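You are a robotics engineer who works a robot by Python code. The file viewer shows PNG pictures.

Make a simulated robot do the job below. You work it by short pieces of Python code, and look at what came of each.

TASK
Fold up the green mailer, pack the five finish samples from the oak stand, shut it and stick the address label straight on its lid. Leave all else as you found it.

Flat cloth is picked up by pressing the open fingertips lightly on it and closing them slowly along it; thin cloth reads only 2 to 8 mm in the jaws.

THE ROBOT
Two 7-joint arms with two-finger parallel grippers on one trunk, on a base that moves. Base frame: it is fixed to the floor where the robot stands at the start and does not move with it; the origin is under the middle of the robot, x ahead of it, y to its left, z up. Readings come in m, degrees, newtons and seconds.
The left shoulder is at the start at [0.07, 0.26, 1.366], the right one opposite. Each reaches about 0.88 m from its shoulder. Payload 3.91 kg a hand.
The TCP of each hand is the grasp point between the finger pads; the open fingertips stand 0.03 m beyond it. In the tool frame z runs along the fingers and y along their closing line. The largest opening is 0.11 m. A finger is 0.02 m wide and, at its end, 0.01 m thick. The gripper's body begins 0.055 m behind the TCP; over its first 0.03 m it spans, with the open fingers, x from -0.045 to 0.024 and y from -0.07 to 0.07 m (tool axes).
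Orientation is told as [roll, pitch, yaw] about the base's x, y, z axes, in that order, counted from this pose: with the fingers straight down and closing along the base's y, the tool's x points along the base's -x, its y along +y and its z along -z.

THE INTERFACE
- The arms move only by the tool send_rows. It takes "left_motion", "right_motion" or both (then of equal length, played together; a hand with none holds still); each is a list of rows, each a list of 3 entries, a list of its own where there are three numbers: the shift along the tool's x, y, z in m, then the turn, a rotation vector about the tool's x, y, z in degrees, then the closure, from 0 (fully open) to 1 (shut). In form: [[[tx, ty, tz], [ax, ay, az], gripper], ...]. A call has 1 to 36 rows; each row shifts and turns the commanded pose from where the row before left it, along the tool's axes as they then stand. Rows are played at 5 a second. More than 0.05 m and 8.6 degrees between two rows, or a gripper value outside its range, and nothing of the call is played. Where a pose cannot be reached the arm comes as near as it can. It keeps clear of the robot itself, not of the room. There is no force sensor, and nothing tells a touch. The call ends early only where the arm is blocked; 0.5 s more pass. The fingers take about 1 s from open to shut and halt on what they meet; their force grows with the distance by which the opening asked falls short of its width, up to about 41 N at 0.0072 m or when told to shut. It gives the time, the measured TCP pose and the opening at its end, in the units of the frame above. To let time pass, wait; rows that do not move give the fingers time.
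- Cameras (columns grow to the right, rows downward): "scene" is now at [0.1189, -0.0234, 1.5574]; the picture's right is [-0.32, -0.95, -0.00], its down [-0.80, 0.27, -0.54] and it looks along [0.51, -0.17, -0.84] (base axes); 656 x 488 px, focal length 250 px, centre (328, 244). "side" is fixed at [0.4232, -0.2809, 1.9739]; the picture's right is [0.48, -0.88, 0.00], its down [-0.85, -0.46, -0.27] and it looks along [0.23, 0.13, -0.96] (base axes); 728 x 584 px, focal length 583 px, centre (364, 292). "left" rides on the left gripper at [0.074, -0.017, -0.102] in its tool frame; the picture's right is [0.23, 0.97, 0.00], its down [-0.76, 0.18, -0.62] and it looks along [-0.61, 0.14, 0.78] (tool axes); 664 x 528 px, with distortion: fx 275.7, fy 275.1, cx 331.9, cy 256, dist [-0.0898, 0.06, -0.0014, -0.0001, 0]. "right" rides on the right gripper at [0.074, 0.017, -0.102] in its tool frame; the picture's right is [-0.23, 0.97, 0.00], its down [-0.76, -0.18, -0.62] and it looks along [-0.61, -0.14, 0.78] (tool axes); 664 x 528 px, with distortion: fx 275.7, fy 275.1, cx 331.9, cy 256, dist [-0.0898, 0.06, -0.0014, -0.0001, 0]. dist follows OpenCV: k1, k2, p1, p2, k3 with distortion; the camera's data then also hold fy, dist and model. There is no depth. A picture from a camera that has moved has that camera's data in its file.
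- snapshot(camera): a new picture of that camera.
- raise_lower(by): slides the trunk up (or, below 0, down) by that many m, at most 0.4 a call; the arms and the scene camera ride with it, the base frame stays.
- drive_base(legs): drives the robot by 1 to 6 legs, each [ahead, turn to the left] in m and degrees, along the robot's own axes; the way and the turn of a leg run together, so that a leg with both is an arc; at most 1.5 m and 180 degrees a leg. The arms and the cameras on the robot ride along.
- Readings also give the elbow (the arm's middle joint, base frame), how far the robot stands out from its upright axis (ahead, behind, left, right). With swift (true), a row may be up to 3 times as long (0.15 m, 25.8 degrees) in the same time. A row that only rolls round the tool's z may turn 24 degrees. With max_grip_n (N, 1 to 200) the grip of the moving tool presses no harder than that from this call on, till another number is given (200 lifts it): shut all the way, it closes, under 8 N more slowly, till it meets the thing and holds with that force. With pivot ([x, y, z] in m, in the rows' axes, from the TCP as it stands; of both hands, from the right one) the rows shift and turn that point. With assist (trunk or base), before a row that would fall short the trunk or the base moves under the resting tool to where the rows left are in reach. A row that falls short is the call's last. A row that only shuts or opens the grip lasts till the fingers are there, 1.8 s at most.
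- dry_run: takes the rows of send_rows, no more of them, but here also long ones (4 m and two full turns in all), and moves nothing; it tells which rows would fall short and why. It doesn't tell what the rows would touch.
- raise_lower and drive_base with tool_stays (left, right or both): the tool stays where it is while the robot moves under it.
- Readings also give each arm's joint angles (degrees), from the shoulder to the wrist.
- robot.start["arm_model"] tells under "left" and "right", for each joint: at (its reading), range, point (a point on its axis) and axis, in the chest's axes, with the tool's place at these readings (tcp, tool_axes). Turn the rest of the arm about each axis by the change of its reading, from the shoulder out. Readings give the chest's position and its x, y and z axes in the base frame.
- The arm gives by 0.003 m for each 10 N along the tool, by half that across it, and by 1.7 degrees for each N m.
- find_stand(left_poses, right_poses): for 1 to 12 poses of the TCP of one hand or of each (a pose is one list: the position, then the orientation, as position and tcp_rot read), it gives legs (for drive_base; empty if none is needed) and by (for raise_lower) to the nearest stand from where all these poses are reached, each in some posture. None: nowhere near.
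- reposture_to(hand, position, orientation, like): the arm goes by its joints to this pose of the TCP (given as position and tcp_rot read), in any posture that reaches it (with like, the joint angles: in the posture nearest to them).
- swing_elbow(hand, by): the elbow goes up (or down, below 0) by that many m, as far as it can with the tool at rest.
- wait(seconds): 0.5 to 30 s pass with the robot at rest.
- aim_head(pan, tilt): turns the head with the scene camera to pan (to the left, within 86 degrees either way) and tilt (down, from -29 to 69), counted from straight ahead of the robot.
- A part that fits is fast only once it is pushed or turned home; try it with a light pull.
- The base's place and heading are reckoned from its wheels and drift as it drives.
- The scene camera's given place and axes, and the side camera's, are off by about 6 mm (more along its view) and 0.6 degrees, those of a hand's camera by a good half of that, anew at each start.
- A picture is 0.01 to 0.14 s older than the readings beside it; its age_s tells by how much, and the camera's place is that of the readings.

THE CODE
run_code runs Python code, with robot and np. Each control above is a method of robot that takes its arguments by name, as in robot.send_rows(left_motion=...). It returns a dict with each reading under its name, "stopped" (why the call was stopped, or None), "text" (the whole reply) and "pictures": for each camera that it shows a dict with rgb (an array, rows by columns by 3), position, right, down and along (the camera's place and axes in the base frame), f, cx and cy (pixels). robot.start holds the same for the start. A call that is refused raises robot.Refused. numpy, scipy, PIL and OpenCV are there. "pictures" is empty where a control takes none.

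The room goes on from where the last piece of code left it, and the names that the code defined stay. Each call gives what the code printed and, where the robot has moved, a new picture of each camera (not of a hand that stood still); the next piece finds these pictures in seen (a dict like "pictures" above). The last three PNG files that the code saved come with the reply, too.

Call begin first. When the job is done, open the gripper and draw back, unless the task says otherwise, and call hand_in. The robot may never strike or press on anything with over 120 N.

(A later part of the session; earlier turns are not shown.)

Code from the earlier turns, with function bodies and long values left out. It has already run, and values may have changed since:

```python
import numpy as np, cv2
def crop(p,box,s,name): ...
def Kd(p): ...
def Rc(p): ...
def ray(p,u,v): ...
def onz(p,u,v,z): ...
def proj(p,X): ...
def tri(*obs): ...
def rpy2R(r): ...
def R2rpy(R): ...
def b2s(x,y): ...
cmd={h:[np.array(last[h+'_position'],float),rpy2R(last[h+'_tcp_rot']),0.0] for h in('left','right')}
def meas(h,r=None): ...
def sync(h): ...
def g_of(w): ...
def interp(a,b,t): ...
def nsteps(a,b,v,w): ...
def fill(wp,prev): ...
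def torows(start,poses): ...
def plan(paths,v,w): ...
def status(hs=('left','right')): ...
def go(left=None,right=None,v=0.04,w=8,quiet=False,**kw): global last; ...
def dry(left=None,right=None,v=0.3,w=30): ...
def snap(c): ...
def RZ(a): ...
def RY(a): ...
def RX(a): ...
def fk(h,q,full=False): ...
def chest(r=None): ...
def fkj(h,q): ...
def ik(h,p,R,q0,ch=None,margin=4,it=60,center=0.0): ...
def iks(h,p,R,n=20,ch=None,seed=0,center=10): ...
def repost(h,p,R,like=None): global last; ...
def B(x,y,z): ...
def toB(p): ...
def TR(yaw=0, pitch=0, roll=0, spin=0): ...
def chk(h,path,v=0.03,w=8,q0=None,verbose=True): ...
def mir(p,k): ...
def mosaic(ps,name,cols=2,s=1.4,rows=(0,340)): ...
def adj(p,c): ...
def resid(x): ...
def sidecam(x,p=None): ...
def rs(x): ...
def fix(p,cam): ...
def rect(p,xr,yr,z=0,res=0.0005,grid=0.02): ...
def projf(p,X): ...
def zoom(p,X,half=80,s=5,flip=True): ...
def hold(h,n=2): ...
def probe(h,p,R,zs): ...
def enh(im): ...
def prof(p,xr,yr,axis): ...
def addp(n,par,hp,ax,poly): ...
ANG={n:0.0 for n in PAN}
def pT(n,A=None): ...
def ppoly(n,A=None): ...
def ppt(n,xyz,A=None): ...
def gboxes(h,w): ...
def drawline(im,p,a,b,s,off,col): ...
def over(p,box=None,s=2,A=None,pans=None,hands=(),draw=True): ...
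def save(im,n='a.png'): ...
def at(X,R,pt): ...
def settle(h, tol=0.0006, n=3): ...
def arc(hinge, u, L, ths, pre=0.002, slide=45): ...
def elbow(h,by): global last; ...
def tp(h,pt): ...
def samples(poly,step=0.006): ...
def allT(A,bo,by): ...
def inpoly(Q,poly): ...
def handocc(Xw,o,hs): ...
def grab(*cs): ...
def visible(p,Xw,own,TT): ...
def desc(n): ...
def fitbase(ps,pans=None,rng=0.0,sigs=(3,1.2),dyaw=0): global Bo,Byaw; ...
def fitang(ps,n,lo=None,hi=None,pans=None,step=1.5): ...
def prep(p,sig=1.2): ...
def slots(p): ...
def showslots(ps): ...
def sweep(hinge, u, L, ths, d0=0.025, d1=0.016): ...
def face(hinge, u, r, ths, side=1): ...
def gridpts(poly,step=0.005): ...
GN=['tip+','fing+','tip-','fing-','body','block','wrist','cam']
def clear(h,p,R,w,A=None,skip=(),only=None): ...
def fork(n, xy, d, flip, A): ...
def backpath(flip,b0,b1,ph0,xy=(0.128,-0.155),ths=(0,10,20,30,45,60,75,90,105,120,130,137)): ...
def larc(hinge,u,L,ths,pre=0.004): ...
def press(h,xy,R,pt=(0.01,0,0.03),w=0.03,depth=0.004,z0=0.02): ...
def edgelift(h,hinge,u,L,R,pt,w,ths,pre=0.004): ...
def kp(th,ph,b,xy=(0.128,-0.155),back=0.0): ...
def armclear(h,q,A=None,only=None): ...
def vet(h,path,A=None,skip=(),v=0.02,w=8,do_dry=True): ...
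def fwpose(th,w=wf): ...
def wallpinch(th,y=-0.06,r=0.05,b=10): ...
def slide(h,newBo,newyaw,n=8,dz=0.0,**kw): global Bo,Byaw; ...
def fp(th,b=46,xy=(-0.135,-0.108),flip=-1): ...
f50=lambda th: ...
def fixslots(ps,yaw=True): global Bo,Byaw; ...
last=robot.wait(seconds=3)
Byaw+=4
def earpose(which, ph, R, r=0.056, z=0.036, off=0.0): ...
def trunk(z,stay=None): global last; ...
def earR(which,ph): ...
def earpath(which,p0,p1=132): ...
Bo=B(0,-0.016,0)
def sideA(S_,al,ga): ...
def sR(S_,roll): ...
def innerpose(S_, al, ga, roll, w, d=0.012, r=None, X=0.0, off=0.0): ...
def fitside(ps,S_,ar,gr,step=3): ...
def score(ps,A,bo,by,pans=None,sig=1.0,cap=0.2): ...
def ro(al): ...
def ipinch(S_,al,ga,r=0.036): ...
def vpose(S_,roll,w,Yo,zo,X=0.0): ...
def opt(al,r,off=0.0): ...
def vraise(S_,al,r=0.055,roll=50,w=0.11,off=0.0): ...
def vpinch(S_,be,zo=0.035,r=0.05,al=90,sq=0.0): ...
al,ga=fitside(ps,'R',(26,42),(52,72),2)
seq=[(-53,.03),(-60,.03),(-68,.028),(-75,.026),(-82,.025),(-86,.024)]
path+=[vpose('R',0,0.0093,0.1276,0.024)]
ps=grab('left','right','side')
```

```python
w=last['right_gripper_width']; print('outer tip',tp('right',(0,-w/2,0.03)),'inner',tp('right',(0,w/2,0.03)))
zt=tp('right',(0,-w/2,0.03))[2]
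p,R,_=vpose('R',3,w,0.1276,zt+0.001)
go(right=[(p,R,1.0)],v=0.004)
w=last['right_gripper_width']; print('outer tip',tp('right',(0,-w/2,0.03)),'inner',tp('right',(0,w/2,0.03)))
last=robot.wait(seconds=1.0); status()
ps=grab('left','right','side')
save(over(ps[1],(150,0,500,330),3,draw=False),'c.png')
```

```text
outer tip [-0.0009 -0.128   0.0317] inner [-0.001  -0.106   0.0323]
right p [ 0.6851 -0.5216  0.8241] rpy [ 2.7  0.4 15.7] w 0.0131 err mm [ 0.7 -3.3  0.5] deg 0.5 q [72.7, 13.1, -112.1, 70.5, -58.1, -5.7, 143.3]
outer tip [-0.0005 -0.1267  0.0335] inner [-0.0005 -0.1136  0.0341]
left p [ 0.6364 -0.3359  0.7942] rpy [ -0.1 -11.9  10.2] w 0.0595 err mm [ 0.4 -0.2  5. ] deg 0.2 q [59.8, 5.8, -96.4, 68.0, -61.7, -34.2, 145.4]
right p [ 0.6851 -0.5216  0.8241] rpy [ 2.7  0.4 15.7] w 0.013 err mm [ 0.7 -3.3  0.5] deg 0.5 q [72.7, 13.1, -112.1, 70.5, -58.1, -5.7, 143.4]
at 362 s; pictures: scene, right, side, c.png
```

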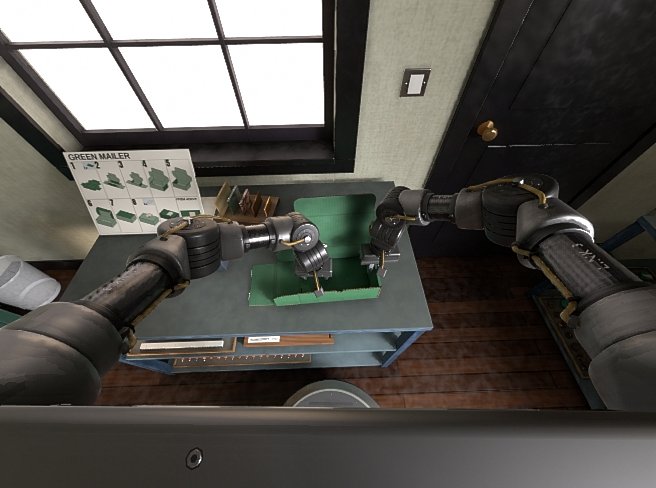

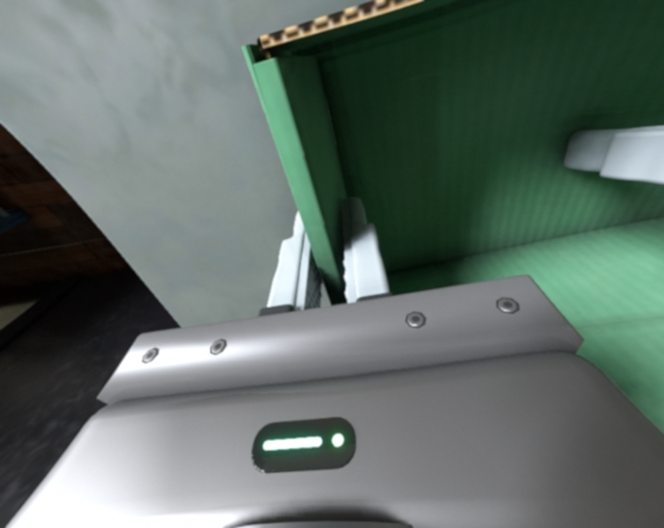

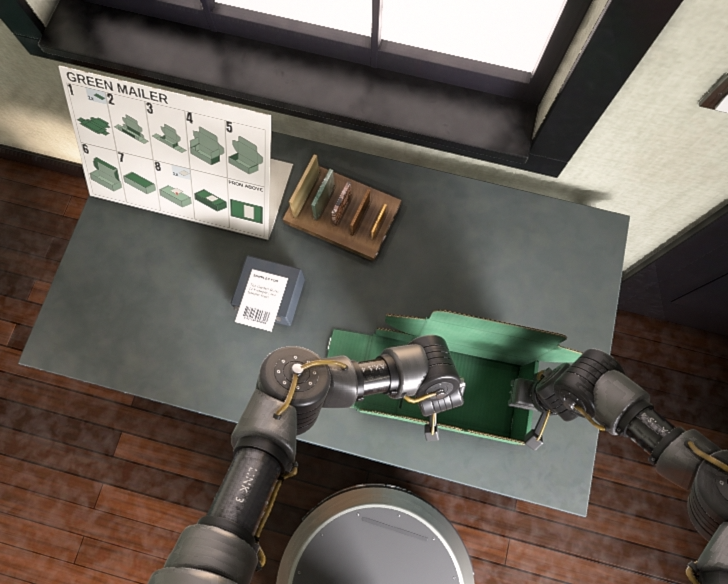

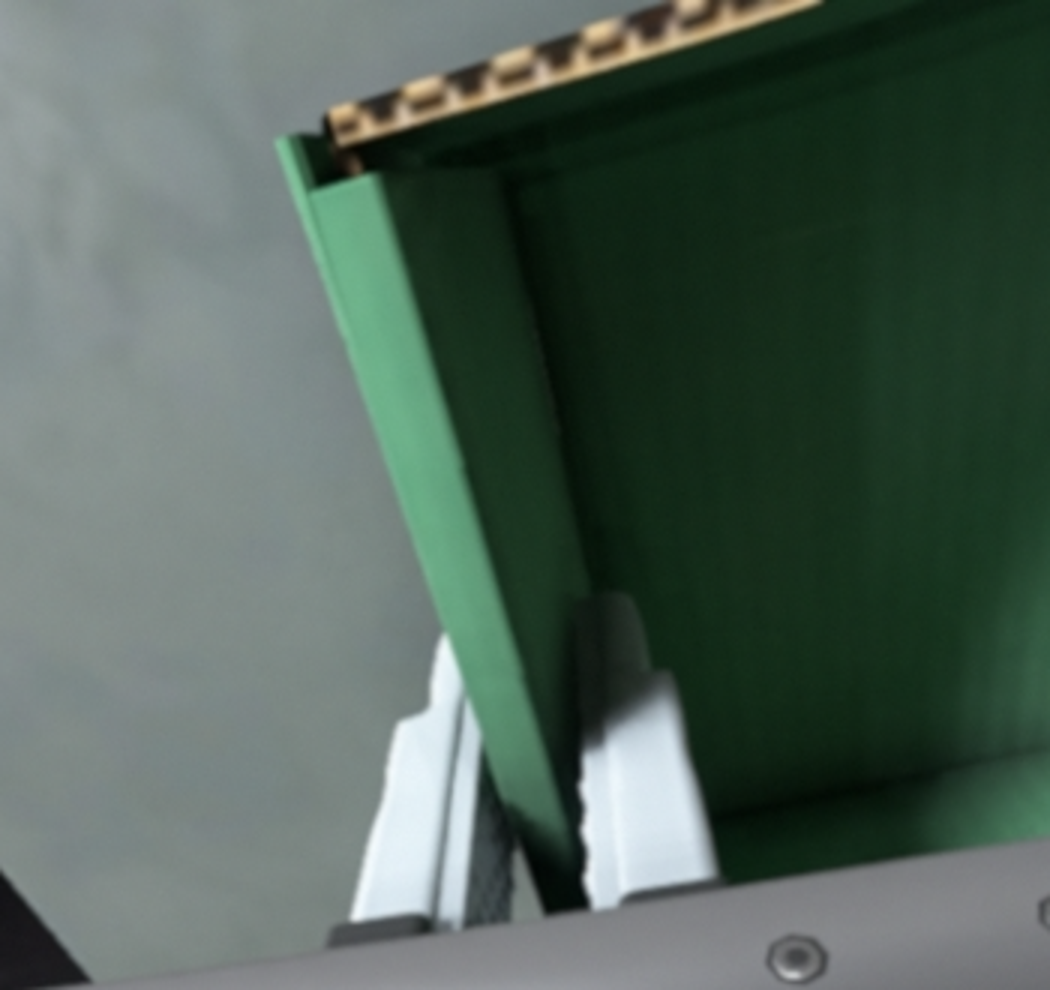

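```python
p,R,_=vpose('R',3,0.011,0.1272,0.0345)
go(right=[(p,R,1.0)],v=0.003)
w=last['right_gripper_width']; print('outer tip',tp('right',(0,-w/2,0.03)),'inner',tp('right',(0,w/2,0.03)))
ps=grab('left','right','side')
save(over(ps[1],(150,0,500,330),3,draw=False),'c.png')
```

```text
right p [ 0.6848 -0.5226  0.8241] rpy [ 3.1  0.2 15.7] w 0.0114 err mm [-1.   0.6 -0.9] deg 0.2 q [72.7, 13.6, -112.0, 71.0, -57.9, -5.8, 143.3]
outer tip [-0.0009 -0.1265  0.0335] inner [-0.0009 -0.1151  0.0342]
at 363 s; pictures: scene, side, c.png
```

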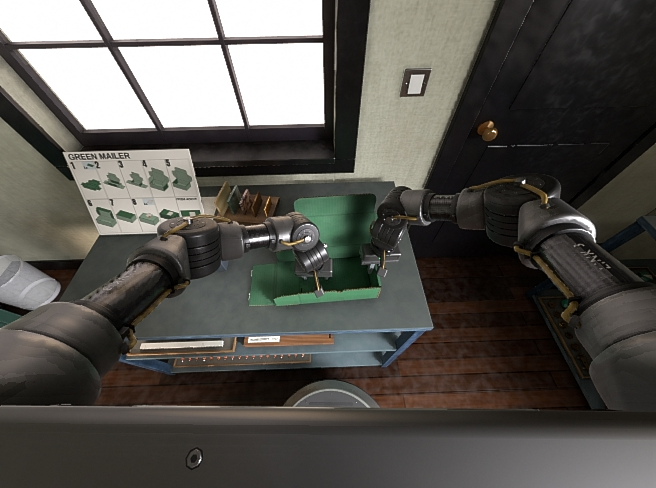

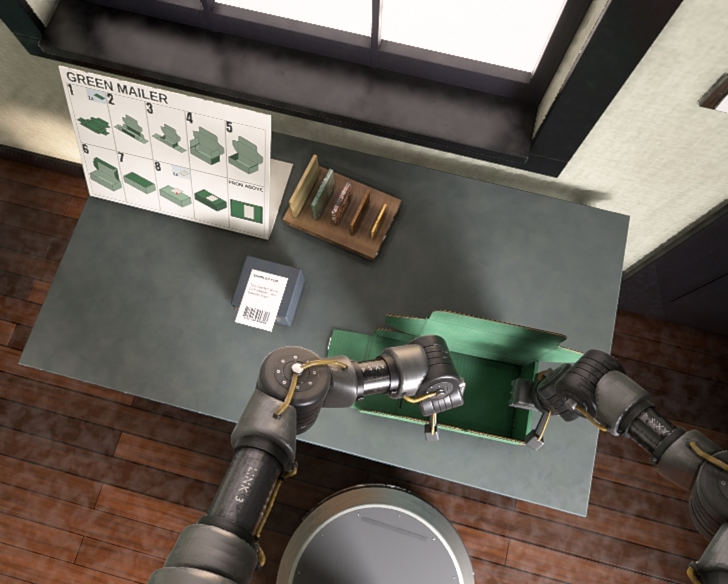

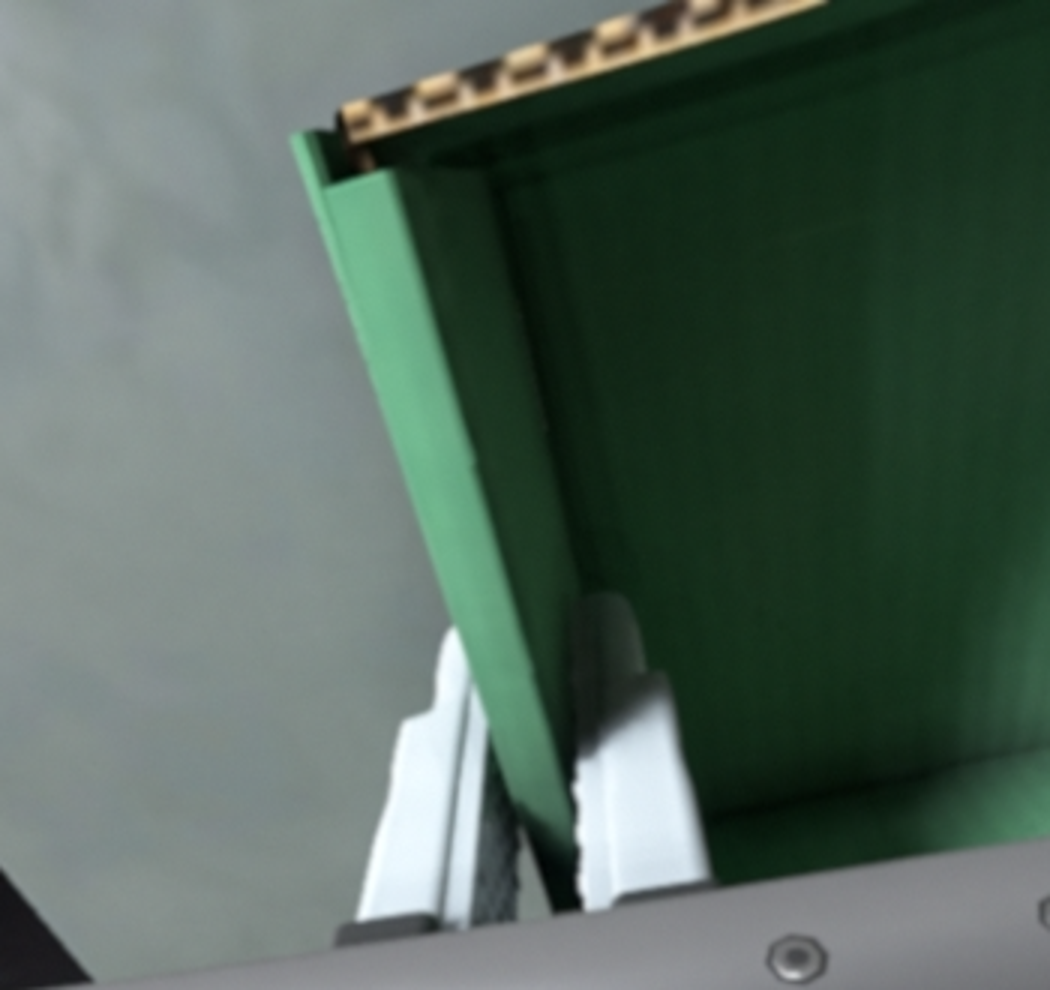

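```python
for ro in (1.5,0):
    p,R,_=vpose('R',ro,0.0085+ro*0.0009,0.1262,0.0345)
    go(right=[(p,R,1.0)],v=0.003,w=1)
    w=last['right_gripper_width']; print('outer tip',tp('right',(0,-w/2,0.03)),'inner',tp('right',(0,w/2,0.03)))
ps=grab('left','right','side')
save(over(ps[1],(150,0,500,330),3,draw=False),'c.png')
```

```text
right p [ 0.6853 -0.5243  0.824 ] rpy [ 0.3  0.2 15.7] w 0.0085 err mm [-0.2 -2.3 -0.9] deg 1.2 q [73.0, 12.1, -112.7, 70.0, -59.8, -6.7, 144.3]
outer tip [-0.0009 -0.1283  0.0337] inner [-0.0009 -0.1198  0.0337]
right p [ 0.6855 -0.5239  0.8247] rpy [-0.4  0.2 15.7] w 0.0085 err mm [ 0.  -2.  -0.1] deg 0.4 q [73.1, 11.6, -112.8, 69.7, -60.4, -6.9, 144.6]
outer tip [-0.0006 -0.1283  0.0344] inner [-0.0006 -0.1198  0.0344]
at 365 s; pictures: scene, right, side, c.png
```

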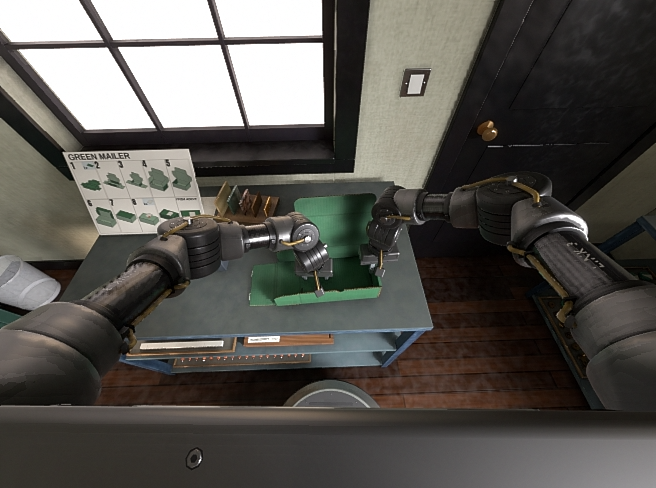

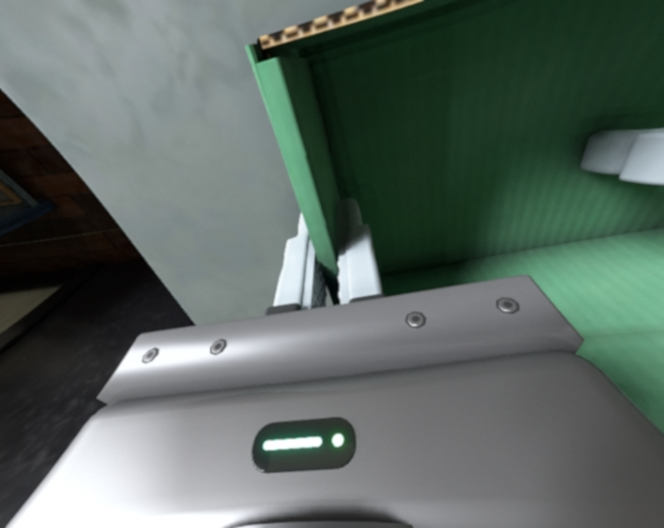

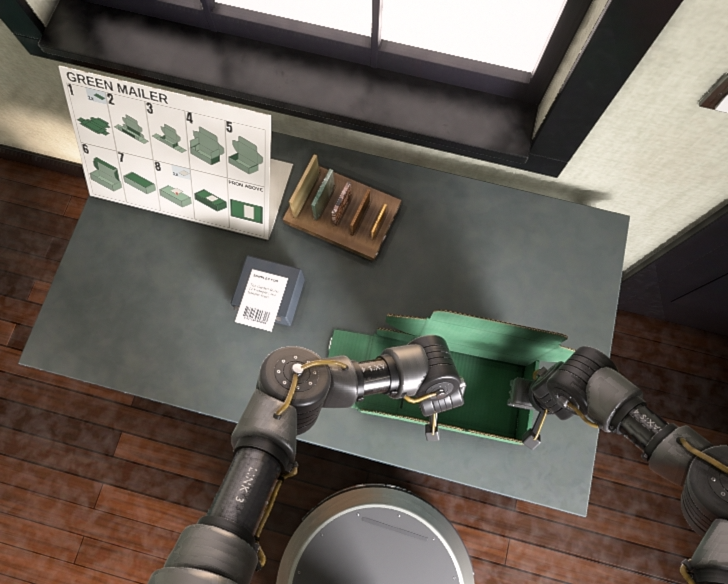

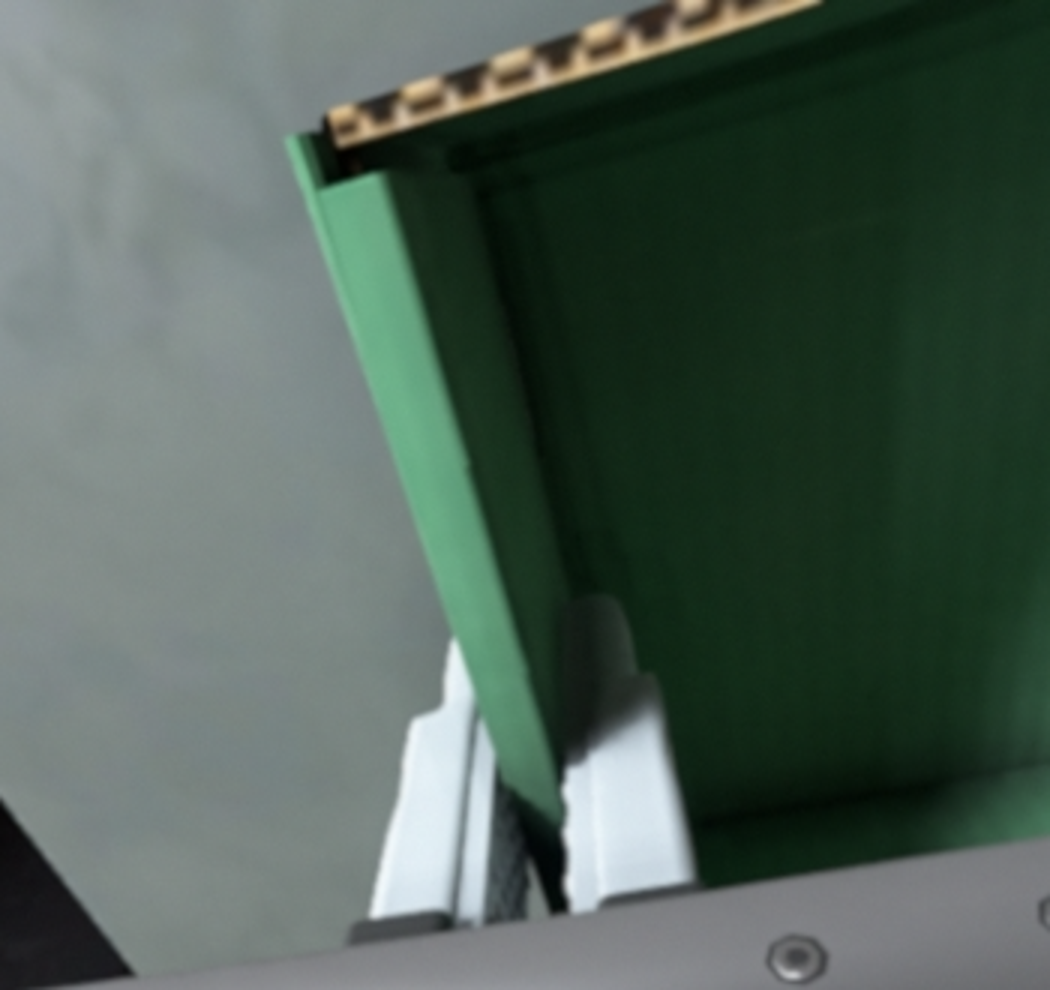

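```python
sync('right')
go(right=[(None,None,g_of(0.016))],quiet=True)
p1=grab('right')
go(right=[(None,None,g_of(0.04))])
ps=grab('left','right','side')
save(np.hstack([over(p1,(150,0,500,330),2,draw=False),over(ps[1],(150,0,500,330),2,draw=False)]),'c.png')
save(over(ps[2],(290,280,728,520),2.4,draw=False),'a.png')
```

```text
right p [ 0.6848 -0.5227  0.8259] rpy [-0.3  0.1 15.8] w 0.0405 err mm [-0.7  1.2  1.2] deg 0.2 q [73.1, 11.5, -112.7, 69.8, -60.4, -7.0, 144.7]
at 367 s; pictures: scene, right, side, c.png, a.png
```

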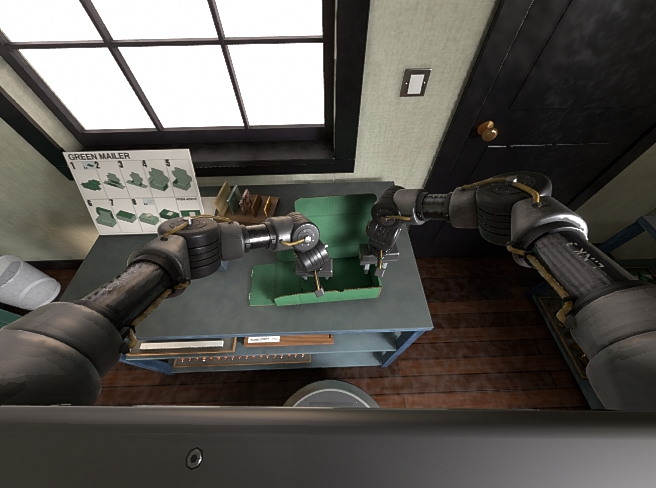

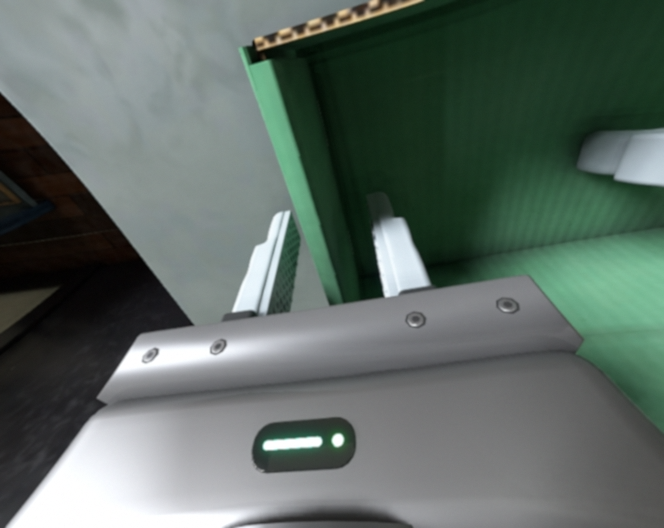

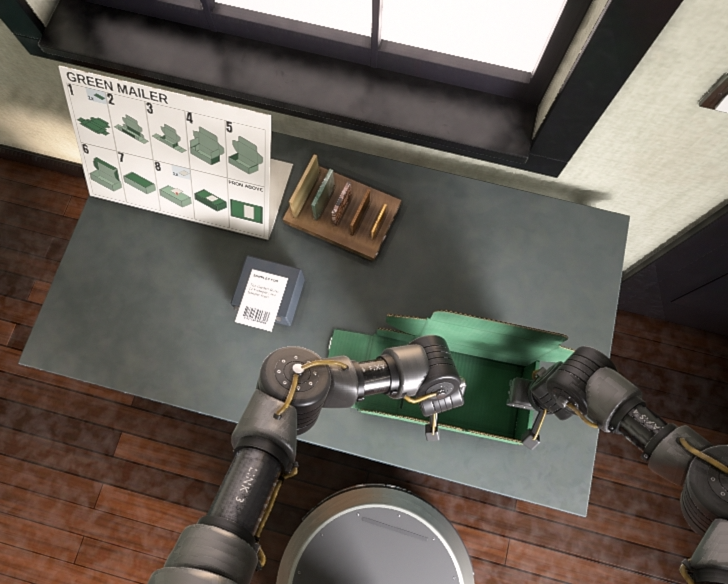

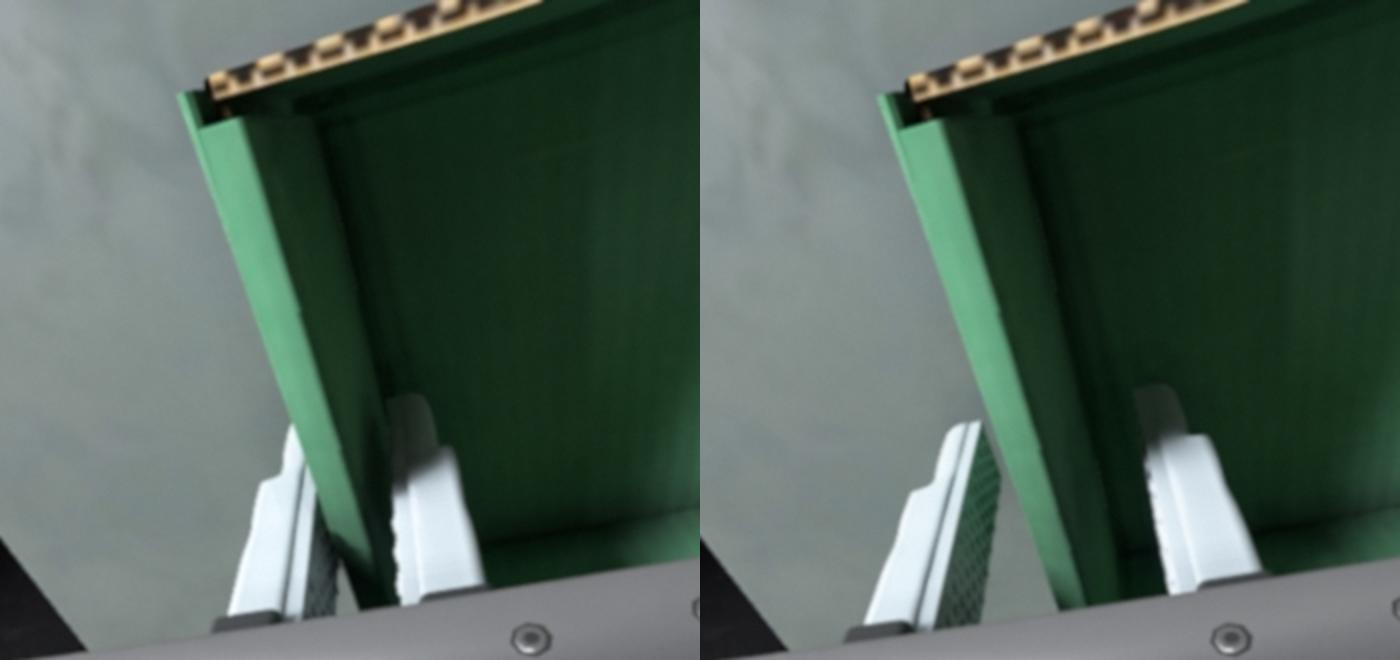

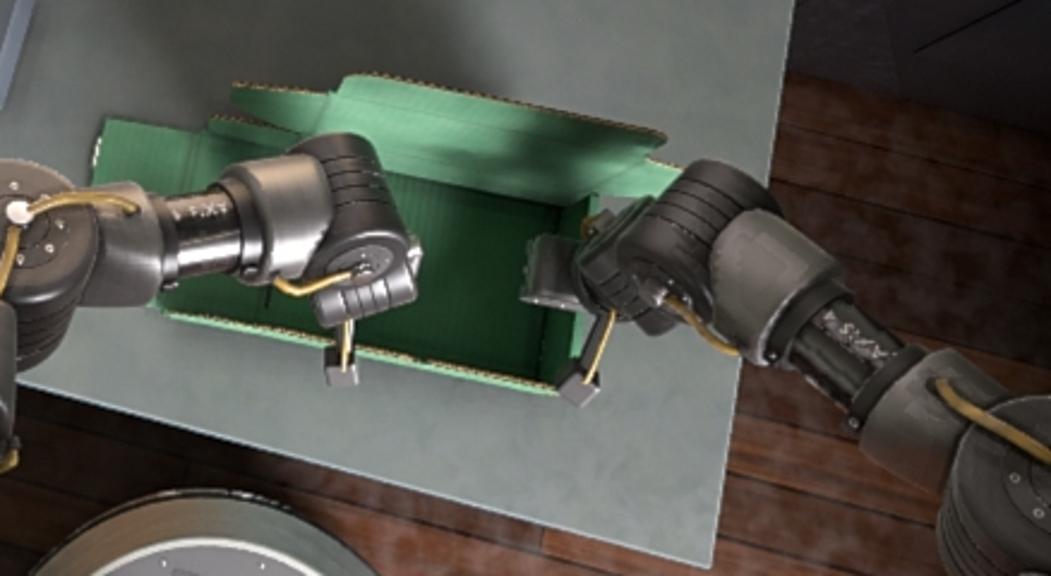

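```python
p,R,_=vpose('R',0,0.0085,0.1272,0.034)
go(right=[(p,R,g_of(0.02))],v=0.01,quiet=True)
go(right=[(None,None,1.0)])
ANG.update(F=90,K=90)
pl,Rl=cmd['left'][:2]
path=[(pl+[0,0,0.02],Rl),(pl+[0,0,0.12]+RZ(Byaw)@[-0.01,0,0],Rl)]
print(vet('left',path,skip=('base','table')))
go(left=path,v=0.03)
ps=grab('left','right','side')
showslots(ps); fitbase(ps,['F','K','lid','tuck','dR','dL','oL','iL','oR','rR','eFL','eKL'])
save(over(ps[2],(290,280,728,520),2.4),'a.png')
save(over(ps[0],None,1.5),'c.png')
f,b=earpath('KL',0); f2,b2=earpath('FL',0)
for p,R in (f[0],f[-1],f2[0],f2[-1]):
    print(iks('left',p,R) if False else np.round(ik('left',p,R,np.array(last['left_joint angles']),it=60,center=2)[0]),ik('left',p,R,np.array(last['left_joint angles']),it=60,center=2)[1])
```

```text
right p [ 0.6851 -0.5234  0.8245] rpy [ 0.   0.  15.5] w 0.0085 err mm [-0.6 -0.5  0.2] deg 0.2 q [72.9, 11.8, -112.6, 69.8, -60.1, -7.1, 144.4]
left n 7 ik 0.0 [ 72.   8. -95.  87. -79. -30. 167.] clear (21.9, 'oL', 'tip+', 0) arm (29, 'tuck', 'j5', 0)
every row is in reach
True
left p [ 0.6273 -0.3359  0.9116] rpy [ -0.5 -12.1  10.5] w 0.0597 err mm [1.  2.5 2.4] deg 0.5 q [73.1, 8.5, -96.5, 88.3, -77.4, -28.2, 168.1]
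left [([-43.0, 120.0], [-0.3, 2.0], 0.27), ([43.0, 120.0], [-1.0, 1.8], 0.43)]
right []
side [([-43.0, 120.0], [0.0, 1.5], 0.61)]
base moved mm [0.  0.5] deg 0.02 -> [ 0.6522 -0.404   0.7603] 15.76
KL (7.9, 'dL', 'body', 132)
FL (21.4, 'base', 'tip+', np.int64(108))
[  61.   25. -107.   44.  -23.   42.   40.] 1.1167818151287117e-07
[  54.   32. -103.   83.   -7.   -7.   61.] 1.398840260642793e-09
[  48.   48. -100.   96.  -18.    7.   37.] 8.568328279735226e-10
[  53.   35. -103.   89.  -12.   -1.   51.] 1.0275426864680103e-09
at 370 s; pictures: scene, right, left, side, a.png, c.png
```

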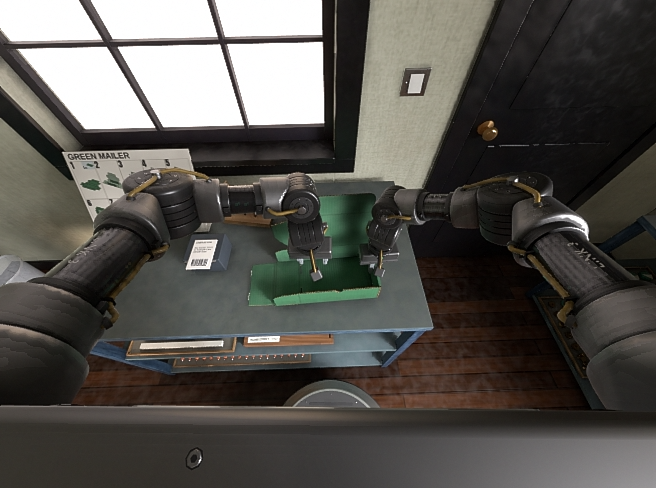

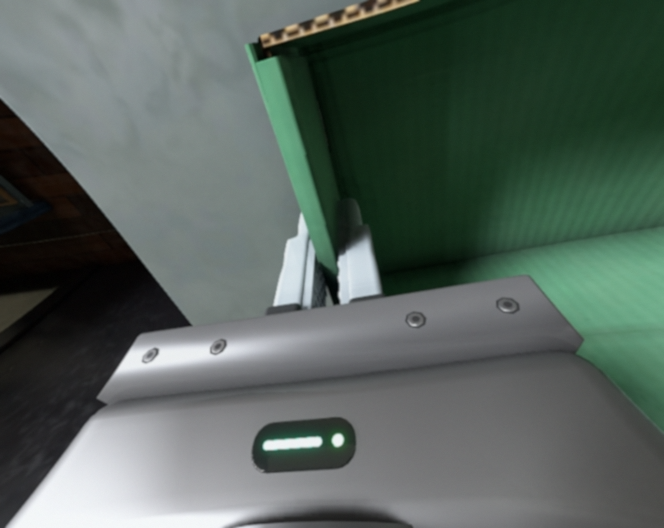

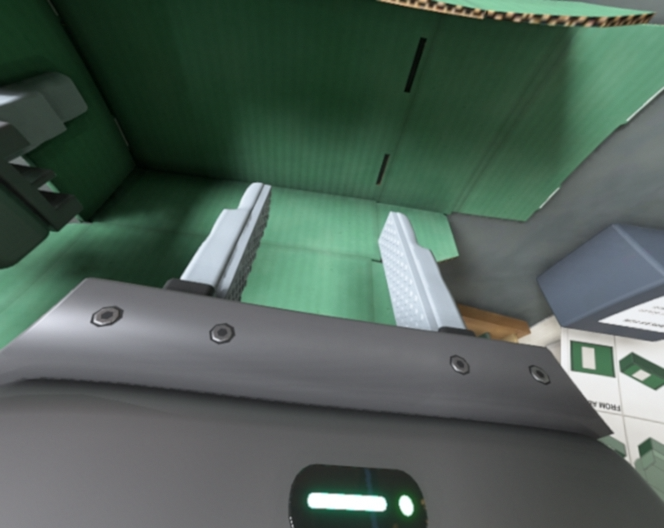

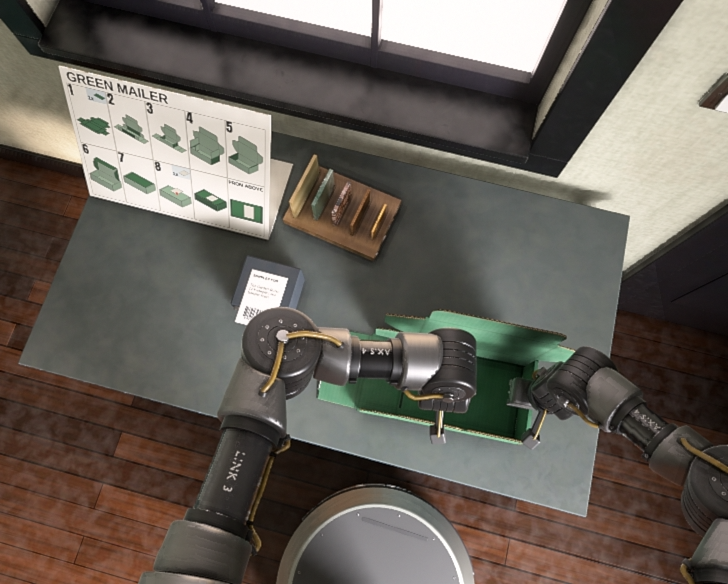

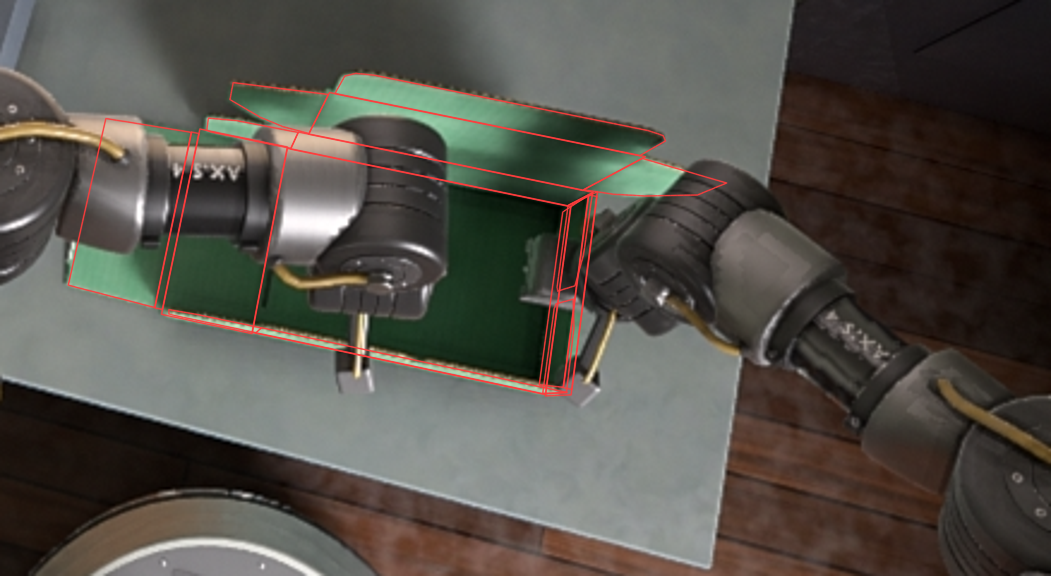

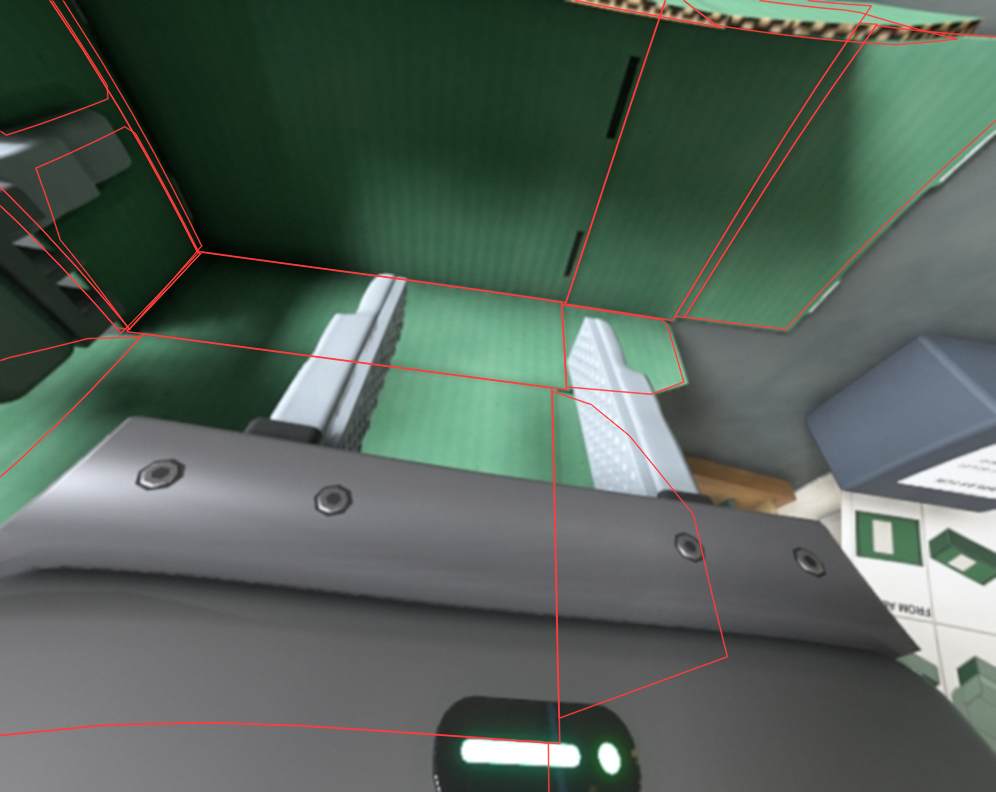

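```python
Bo0=np.array([0.6689,-0.3903,0.7603]); Byaw0=12.045
def O(x,y,z=0): return Bo0+RZ(Byaw0)@np.array([x,y,z])
def toO(p): return RZ(Byaw0).T@(np.array(p)-Bo0)
def boxpts(xr,yr,zr,s=0.008):
    g=[np.linspace(a,b,max(2,int((b-a)/s)+1)) for a,b in(xr,yr,zr)]; P=np.stack(np.meshgrid(*g,indexing='ij'),-1).reshape(-1,3)
    m=(P[:,0]==xr[0])|(P[:,0]==xr[1])|(P[:,1]==yr[0])|(P[:,1]==yr[1])|(P[:,2]==zr[1]); return P[m]@RZ(Byaw0).T+Bo0
OBS={'disp':boxpts((-0.012,0.145),(0.37,0.485),(0,0.088)),'stand':boxpts((0.2,0.4),(0.215,0.47),(0,0.135))}
def oclear(h,p,R,w,only=None):
    res=[]
    for n in only or OBS:
        Q=(OBS[n]-p)@R
        for k,bx in enumerate(gboxes(h,w)):
            lo=np.array([b[0] for b in bx]);hi=np.array([b[1] for b in bx]); D=np.maximum(lo-Q,Q-hi)
            res.append((round(float(np.where((D<0).all(1),D.max(1),np.linalg.norm(np.maximum(D,0),axis=1)).min())*1000,1),n,GN[k]))
    return sorted(res)
def ovet(h,path,v=0.02,w=8,only=None):
    print('obstacles',min((*oclear(h,x[0],x[1],0.11*(1-x[2]),only)[0],i) for i,x in enumerate(plan({h:path},v,w)[h])))
print(toO(Bo))
im=over(ps[2],(200,120,500,380),3.5,draw=False)
for n in OBS:
    for q in OBS[n][::3]:
        if q[2]>OBS[n][:,2].max()-1e-4 or q[2]<Bo[2]+1e-4:
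            u=(np.array(projf(ps[2],q)).ravel()[:2]-[200,120])*3.5; cv2.circle(im,(int(u[0]),int(u[1])),1,(255,0,0),-1)
save(im,'a.png')
go(left=[(cmd['left'][0]+RZ(Byaw)@[-0.02,0.10,0.04],None)],v=0.03,quiet=True)
slide('right',O(-0.015,-0.06),12.0,v=0.01)
ps=grab('left','right','side')
showslots(ps); fitbase(ps,['F','K','lid','tuck','dR','dL','oL','iL','oR','rR','eFL','eKL'],rng=0.012,dyaw=4)
save(over(ps[2],(290,280,728,520),2.4),'b.png')
save(over(ps[0],None,1.5),'c.png')
```

```text
[-0.0192 -0.01    0.    ]
right p [ 0.6925 -0.5705  0.8229] rpy [ 0.   0.  12.4] w 0.0085 err mm [ 0.1  2.4 -1.4] deg 0.4 q [73.6, 18.4, -113.0, 74.4, -58.9, -7.7, 145.3]
left [([-43.0, 120.0], [-0.8, 0.5], 0.29), ([43.0, 120.0], [-1.0, 0.3], 0.3)]
right []
side [([-43.0, 120.0], [-0.5, 1.8], 0.58), ([43.0, 120.0], [-1.5, 2.3], 0.77)]
base moved mm [0.6 1. ] deg 0.49 -> [ 0.6672 -0.451   0.7603] 12.49
at 373 s; pictures: scene, right, left, side, a.png, b.png, c.png
```

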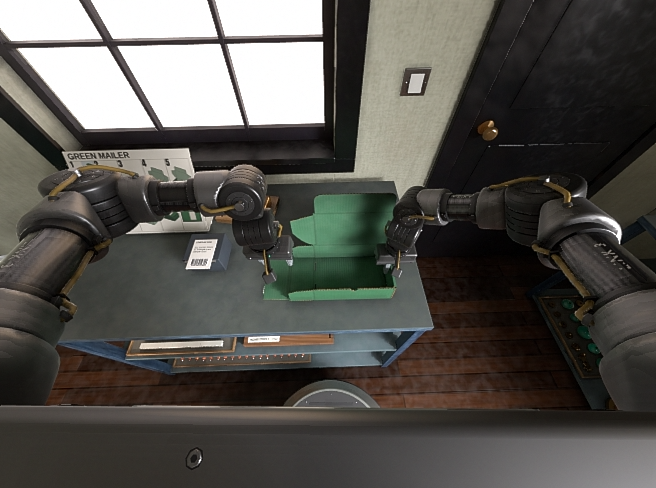

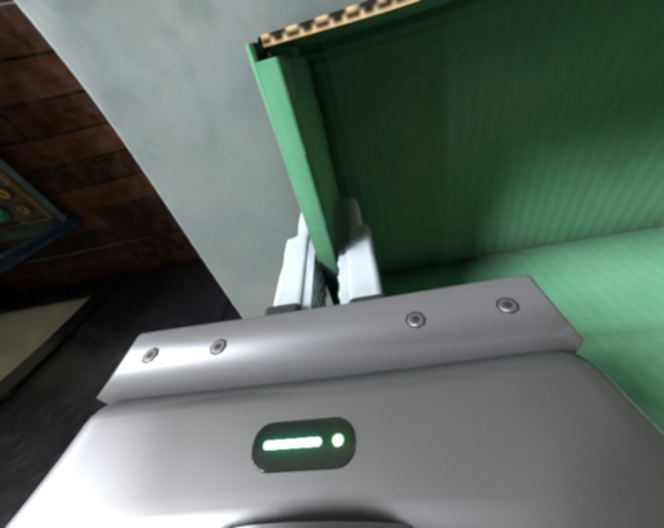

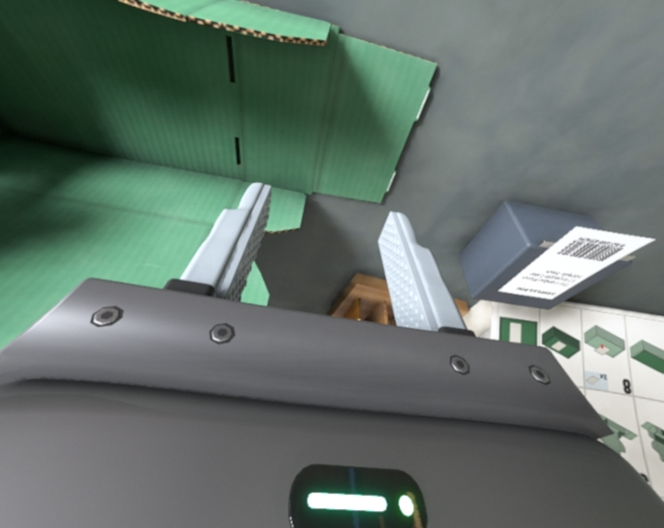

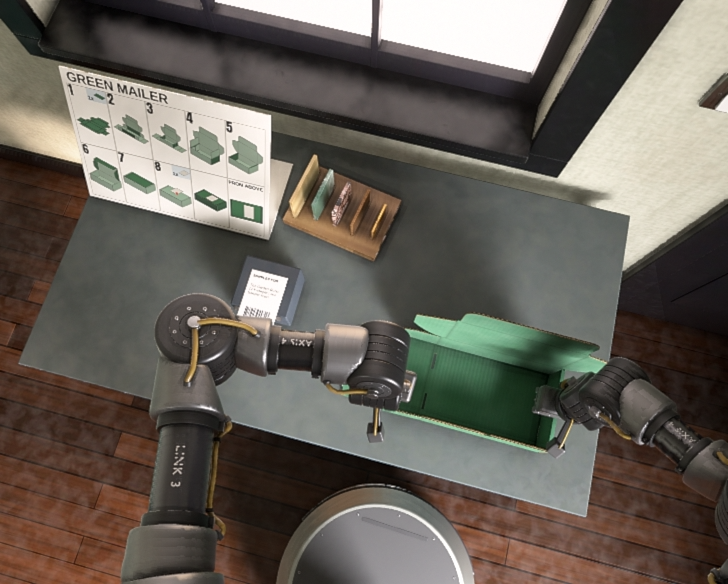

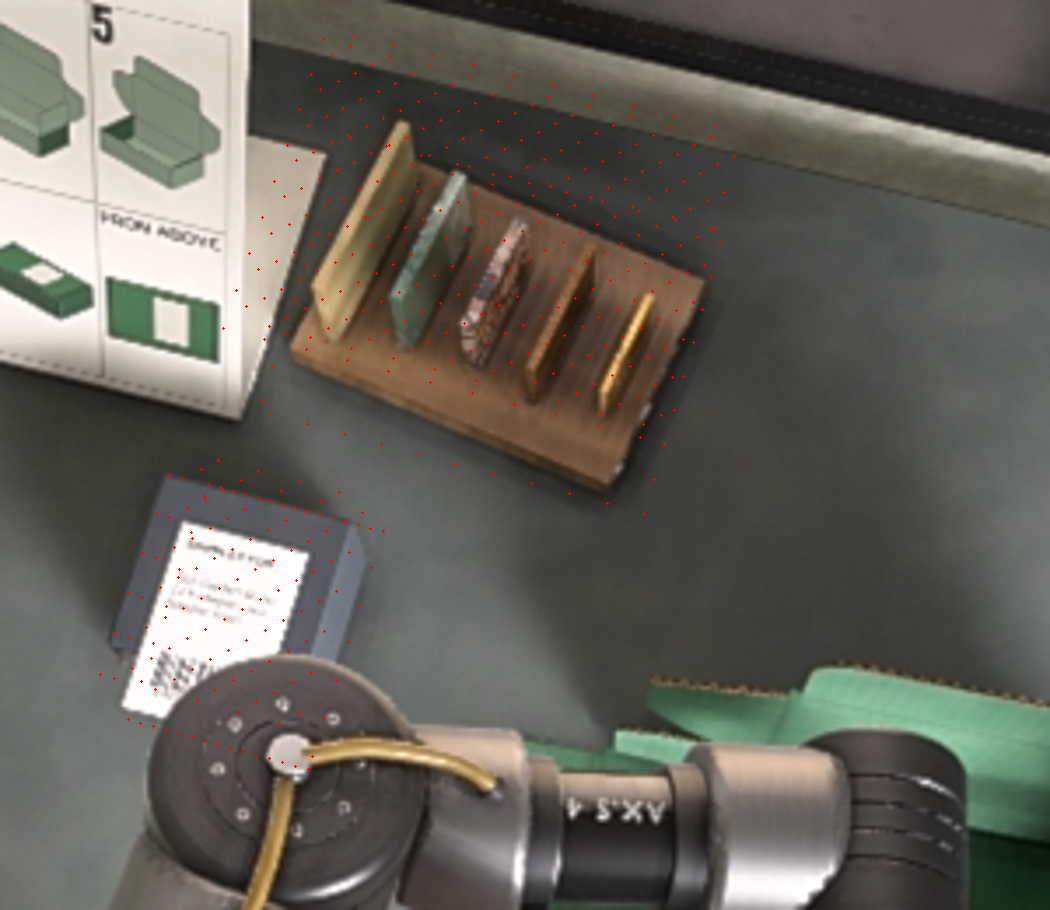

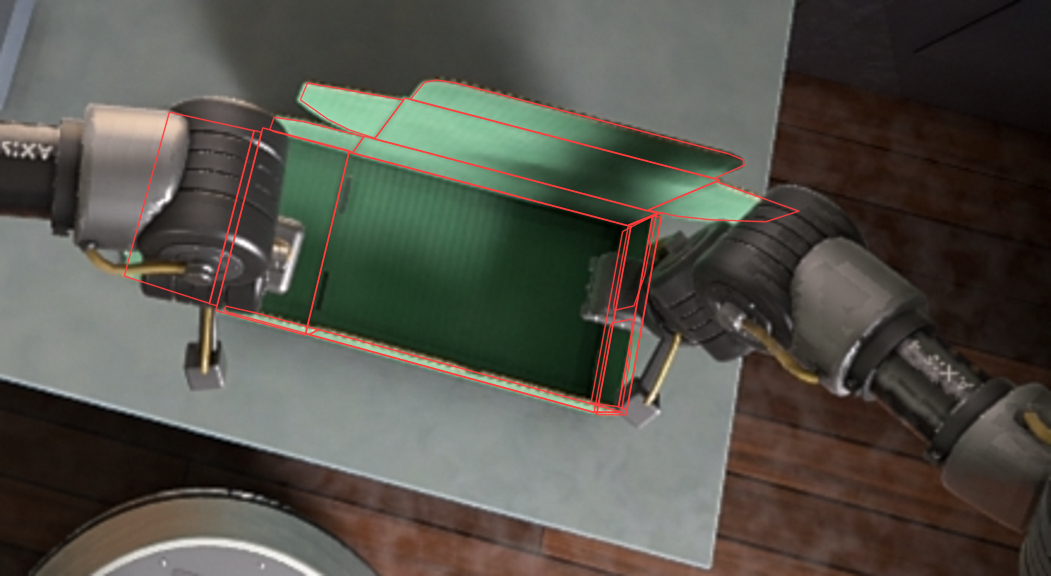

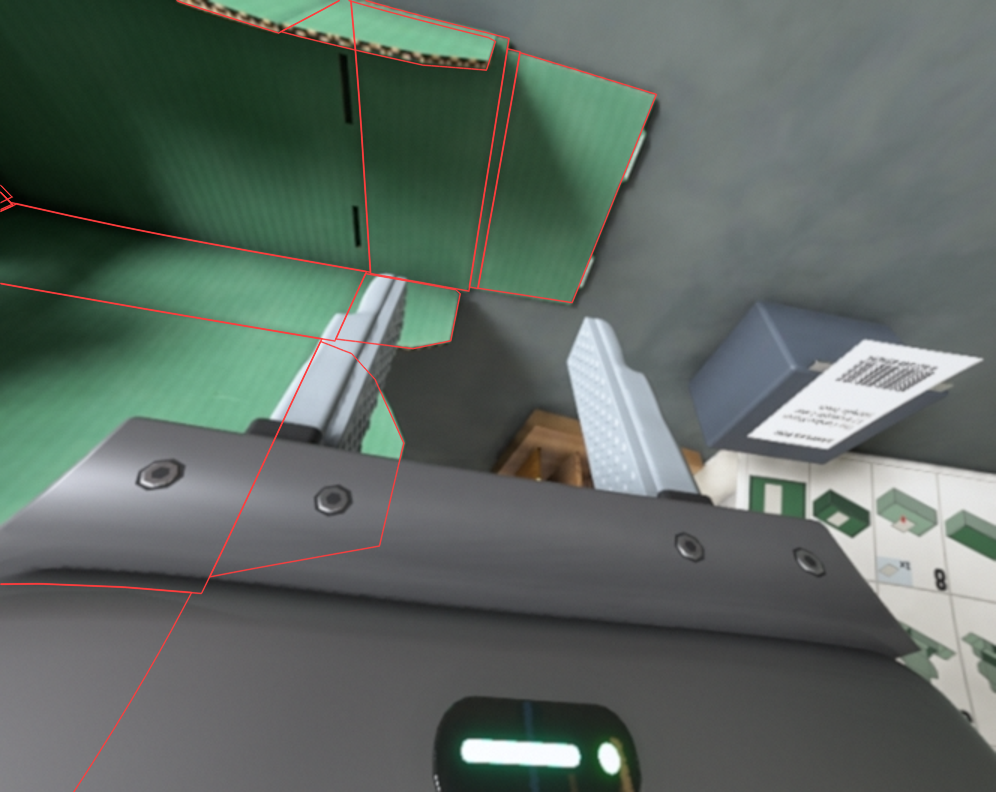

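```python
OBS={'disp':boxpts((-0.012,0.145),(0.37,0.50),(0,0.088)),'stand':boxpts((0.18,0.4),(0.215,0.49),(0,0.135))}
f,b=earpath('KL',0)
p0,R0_=f[0]
pre=[(B(0.0,0.25,0.20),TR(roll=-15,spin=-30),1.0),(B(0.07,0.26,0.16),TR(roll=-40,spin=-75)),(p0+RZ(Byaw)@[0,0.055,0.06],R0_),(p0+RZ(Byaw)@[0,0.02,0.02],R0_),(p0,R0_)]
print(vet('left',pre)); ovet('left',pre)
print(vet('left',pre+f+b,skip=('eKL',))); ovet('left',pre+f+b)
```

```text
KL (7.9, 'dL', 'body', 132)
left n 20 ik 0.0 [  61.   12. -105.   26.  -32.   48.   32.] clear (5.0, 'eKL', 'fing-', 19) arm (100, 'dL', 'j6', 19)
every row is in reach
True
obstacles (29.0, 'stand', 'body', 16)
left n 38 ik 0.0 [ 43.  31. -74.  74. -32.   2.  39.] clear (7.9, 'dL', 'body', 32) arm (63, 'dL', 'j6', 32)
every row is in reach
True
obstacles (29.0, 'stand', 'body', 16)
at 373 s; pictures: scene, side
```

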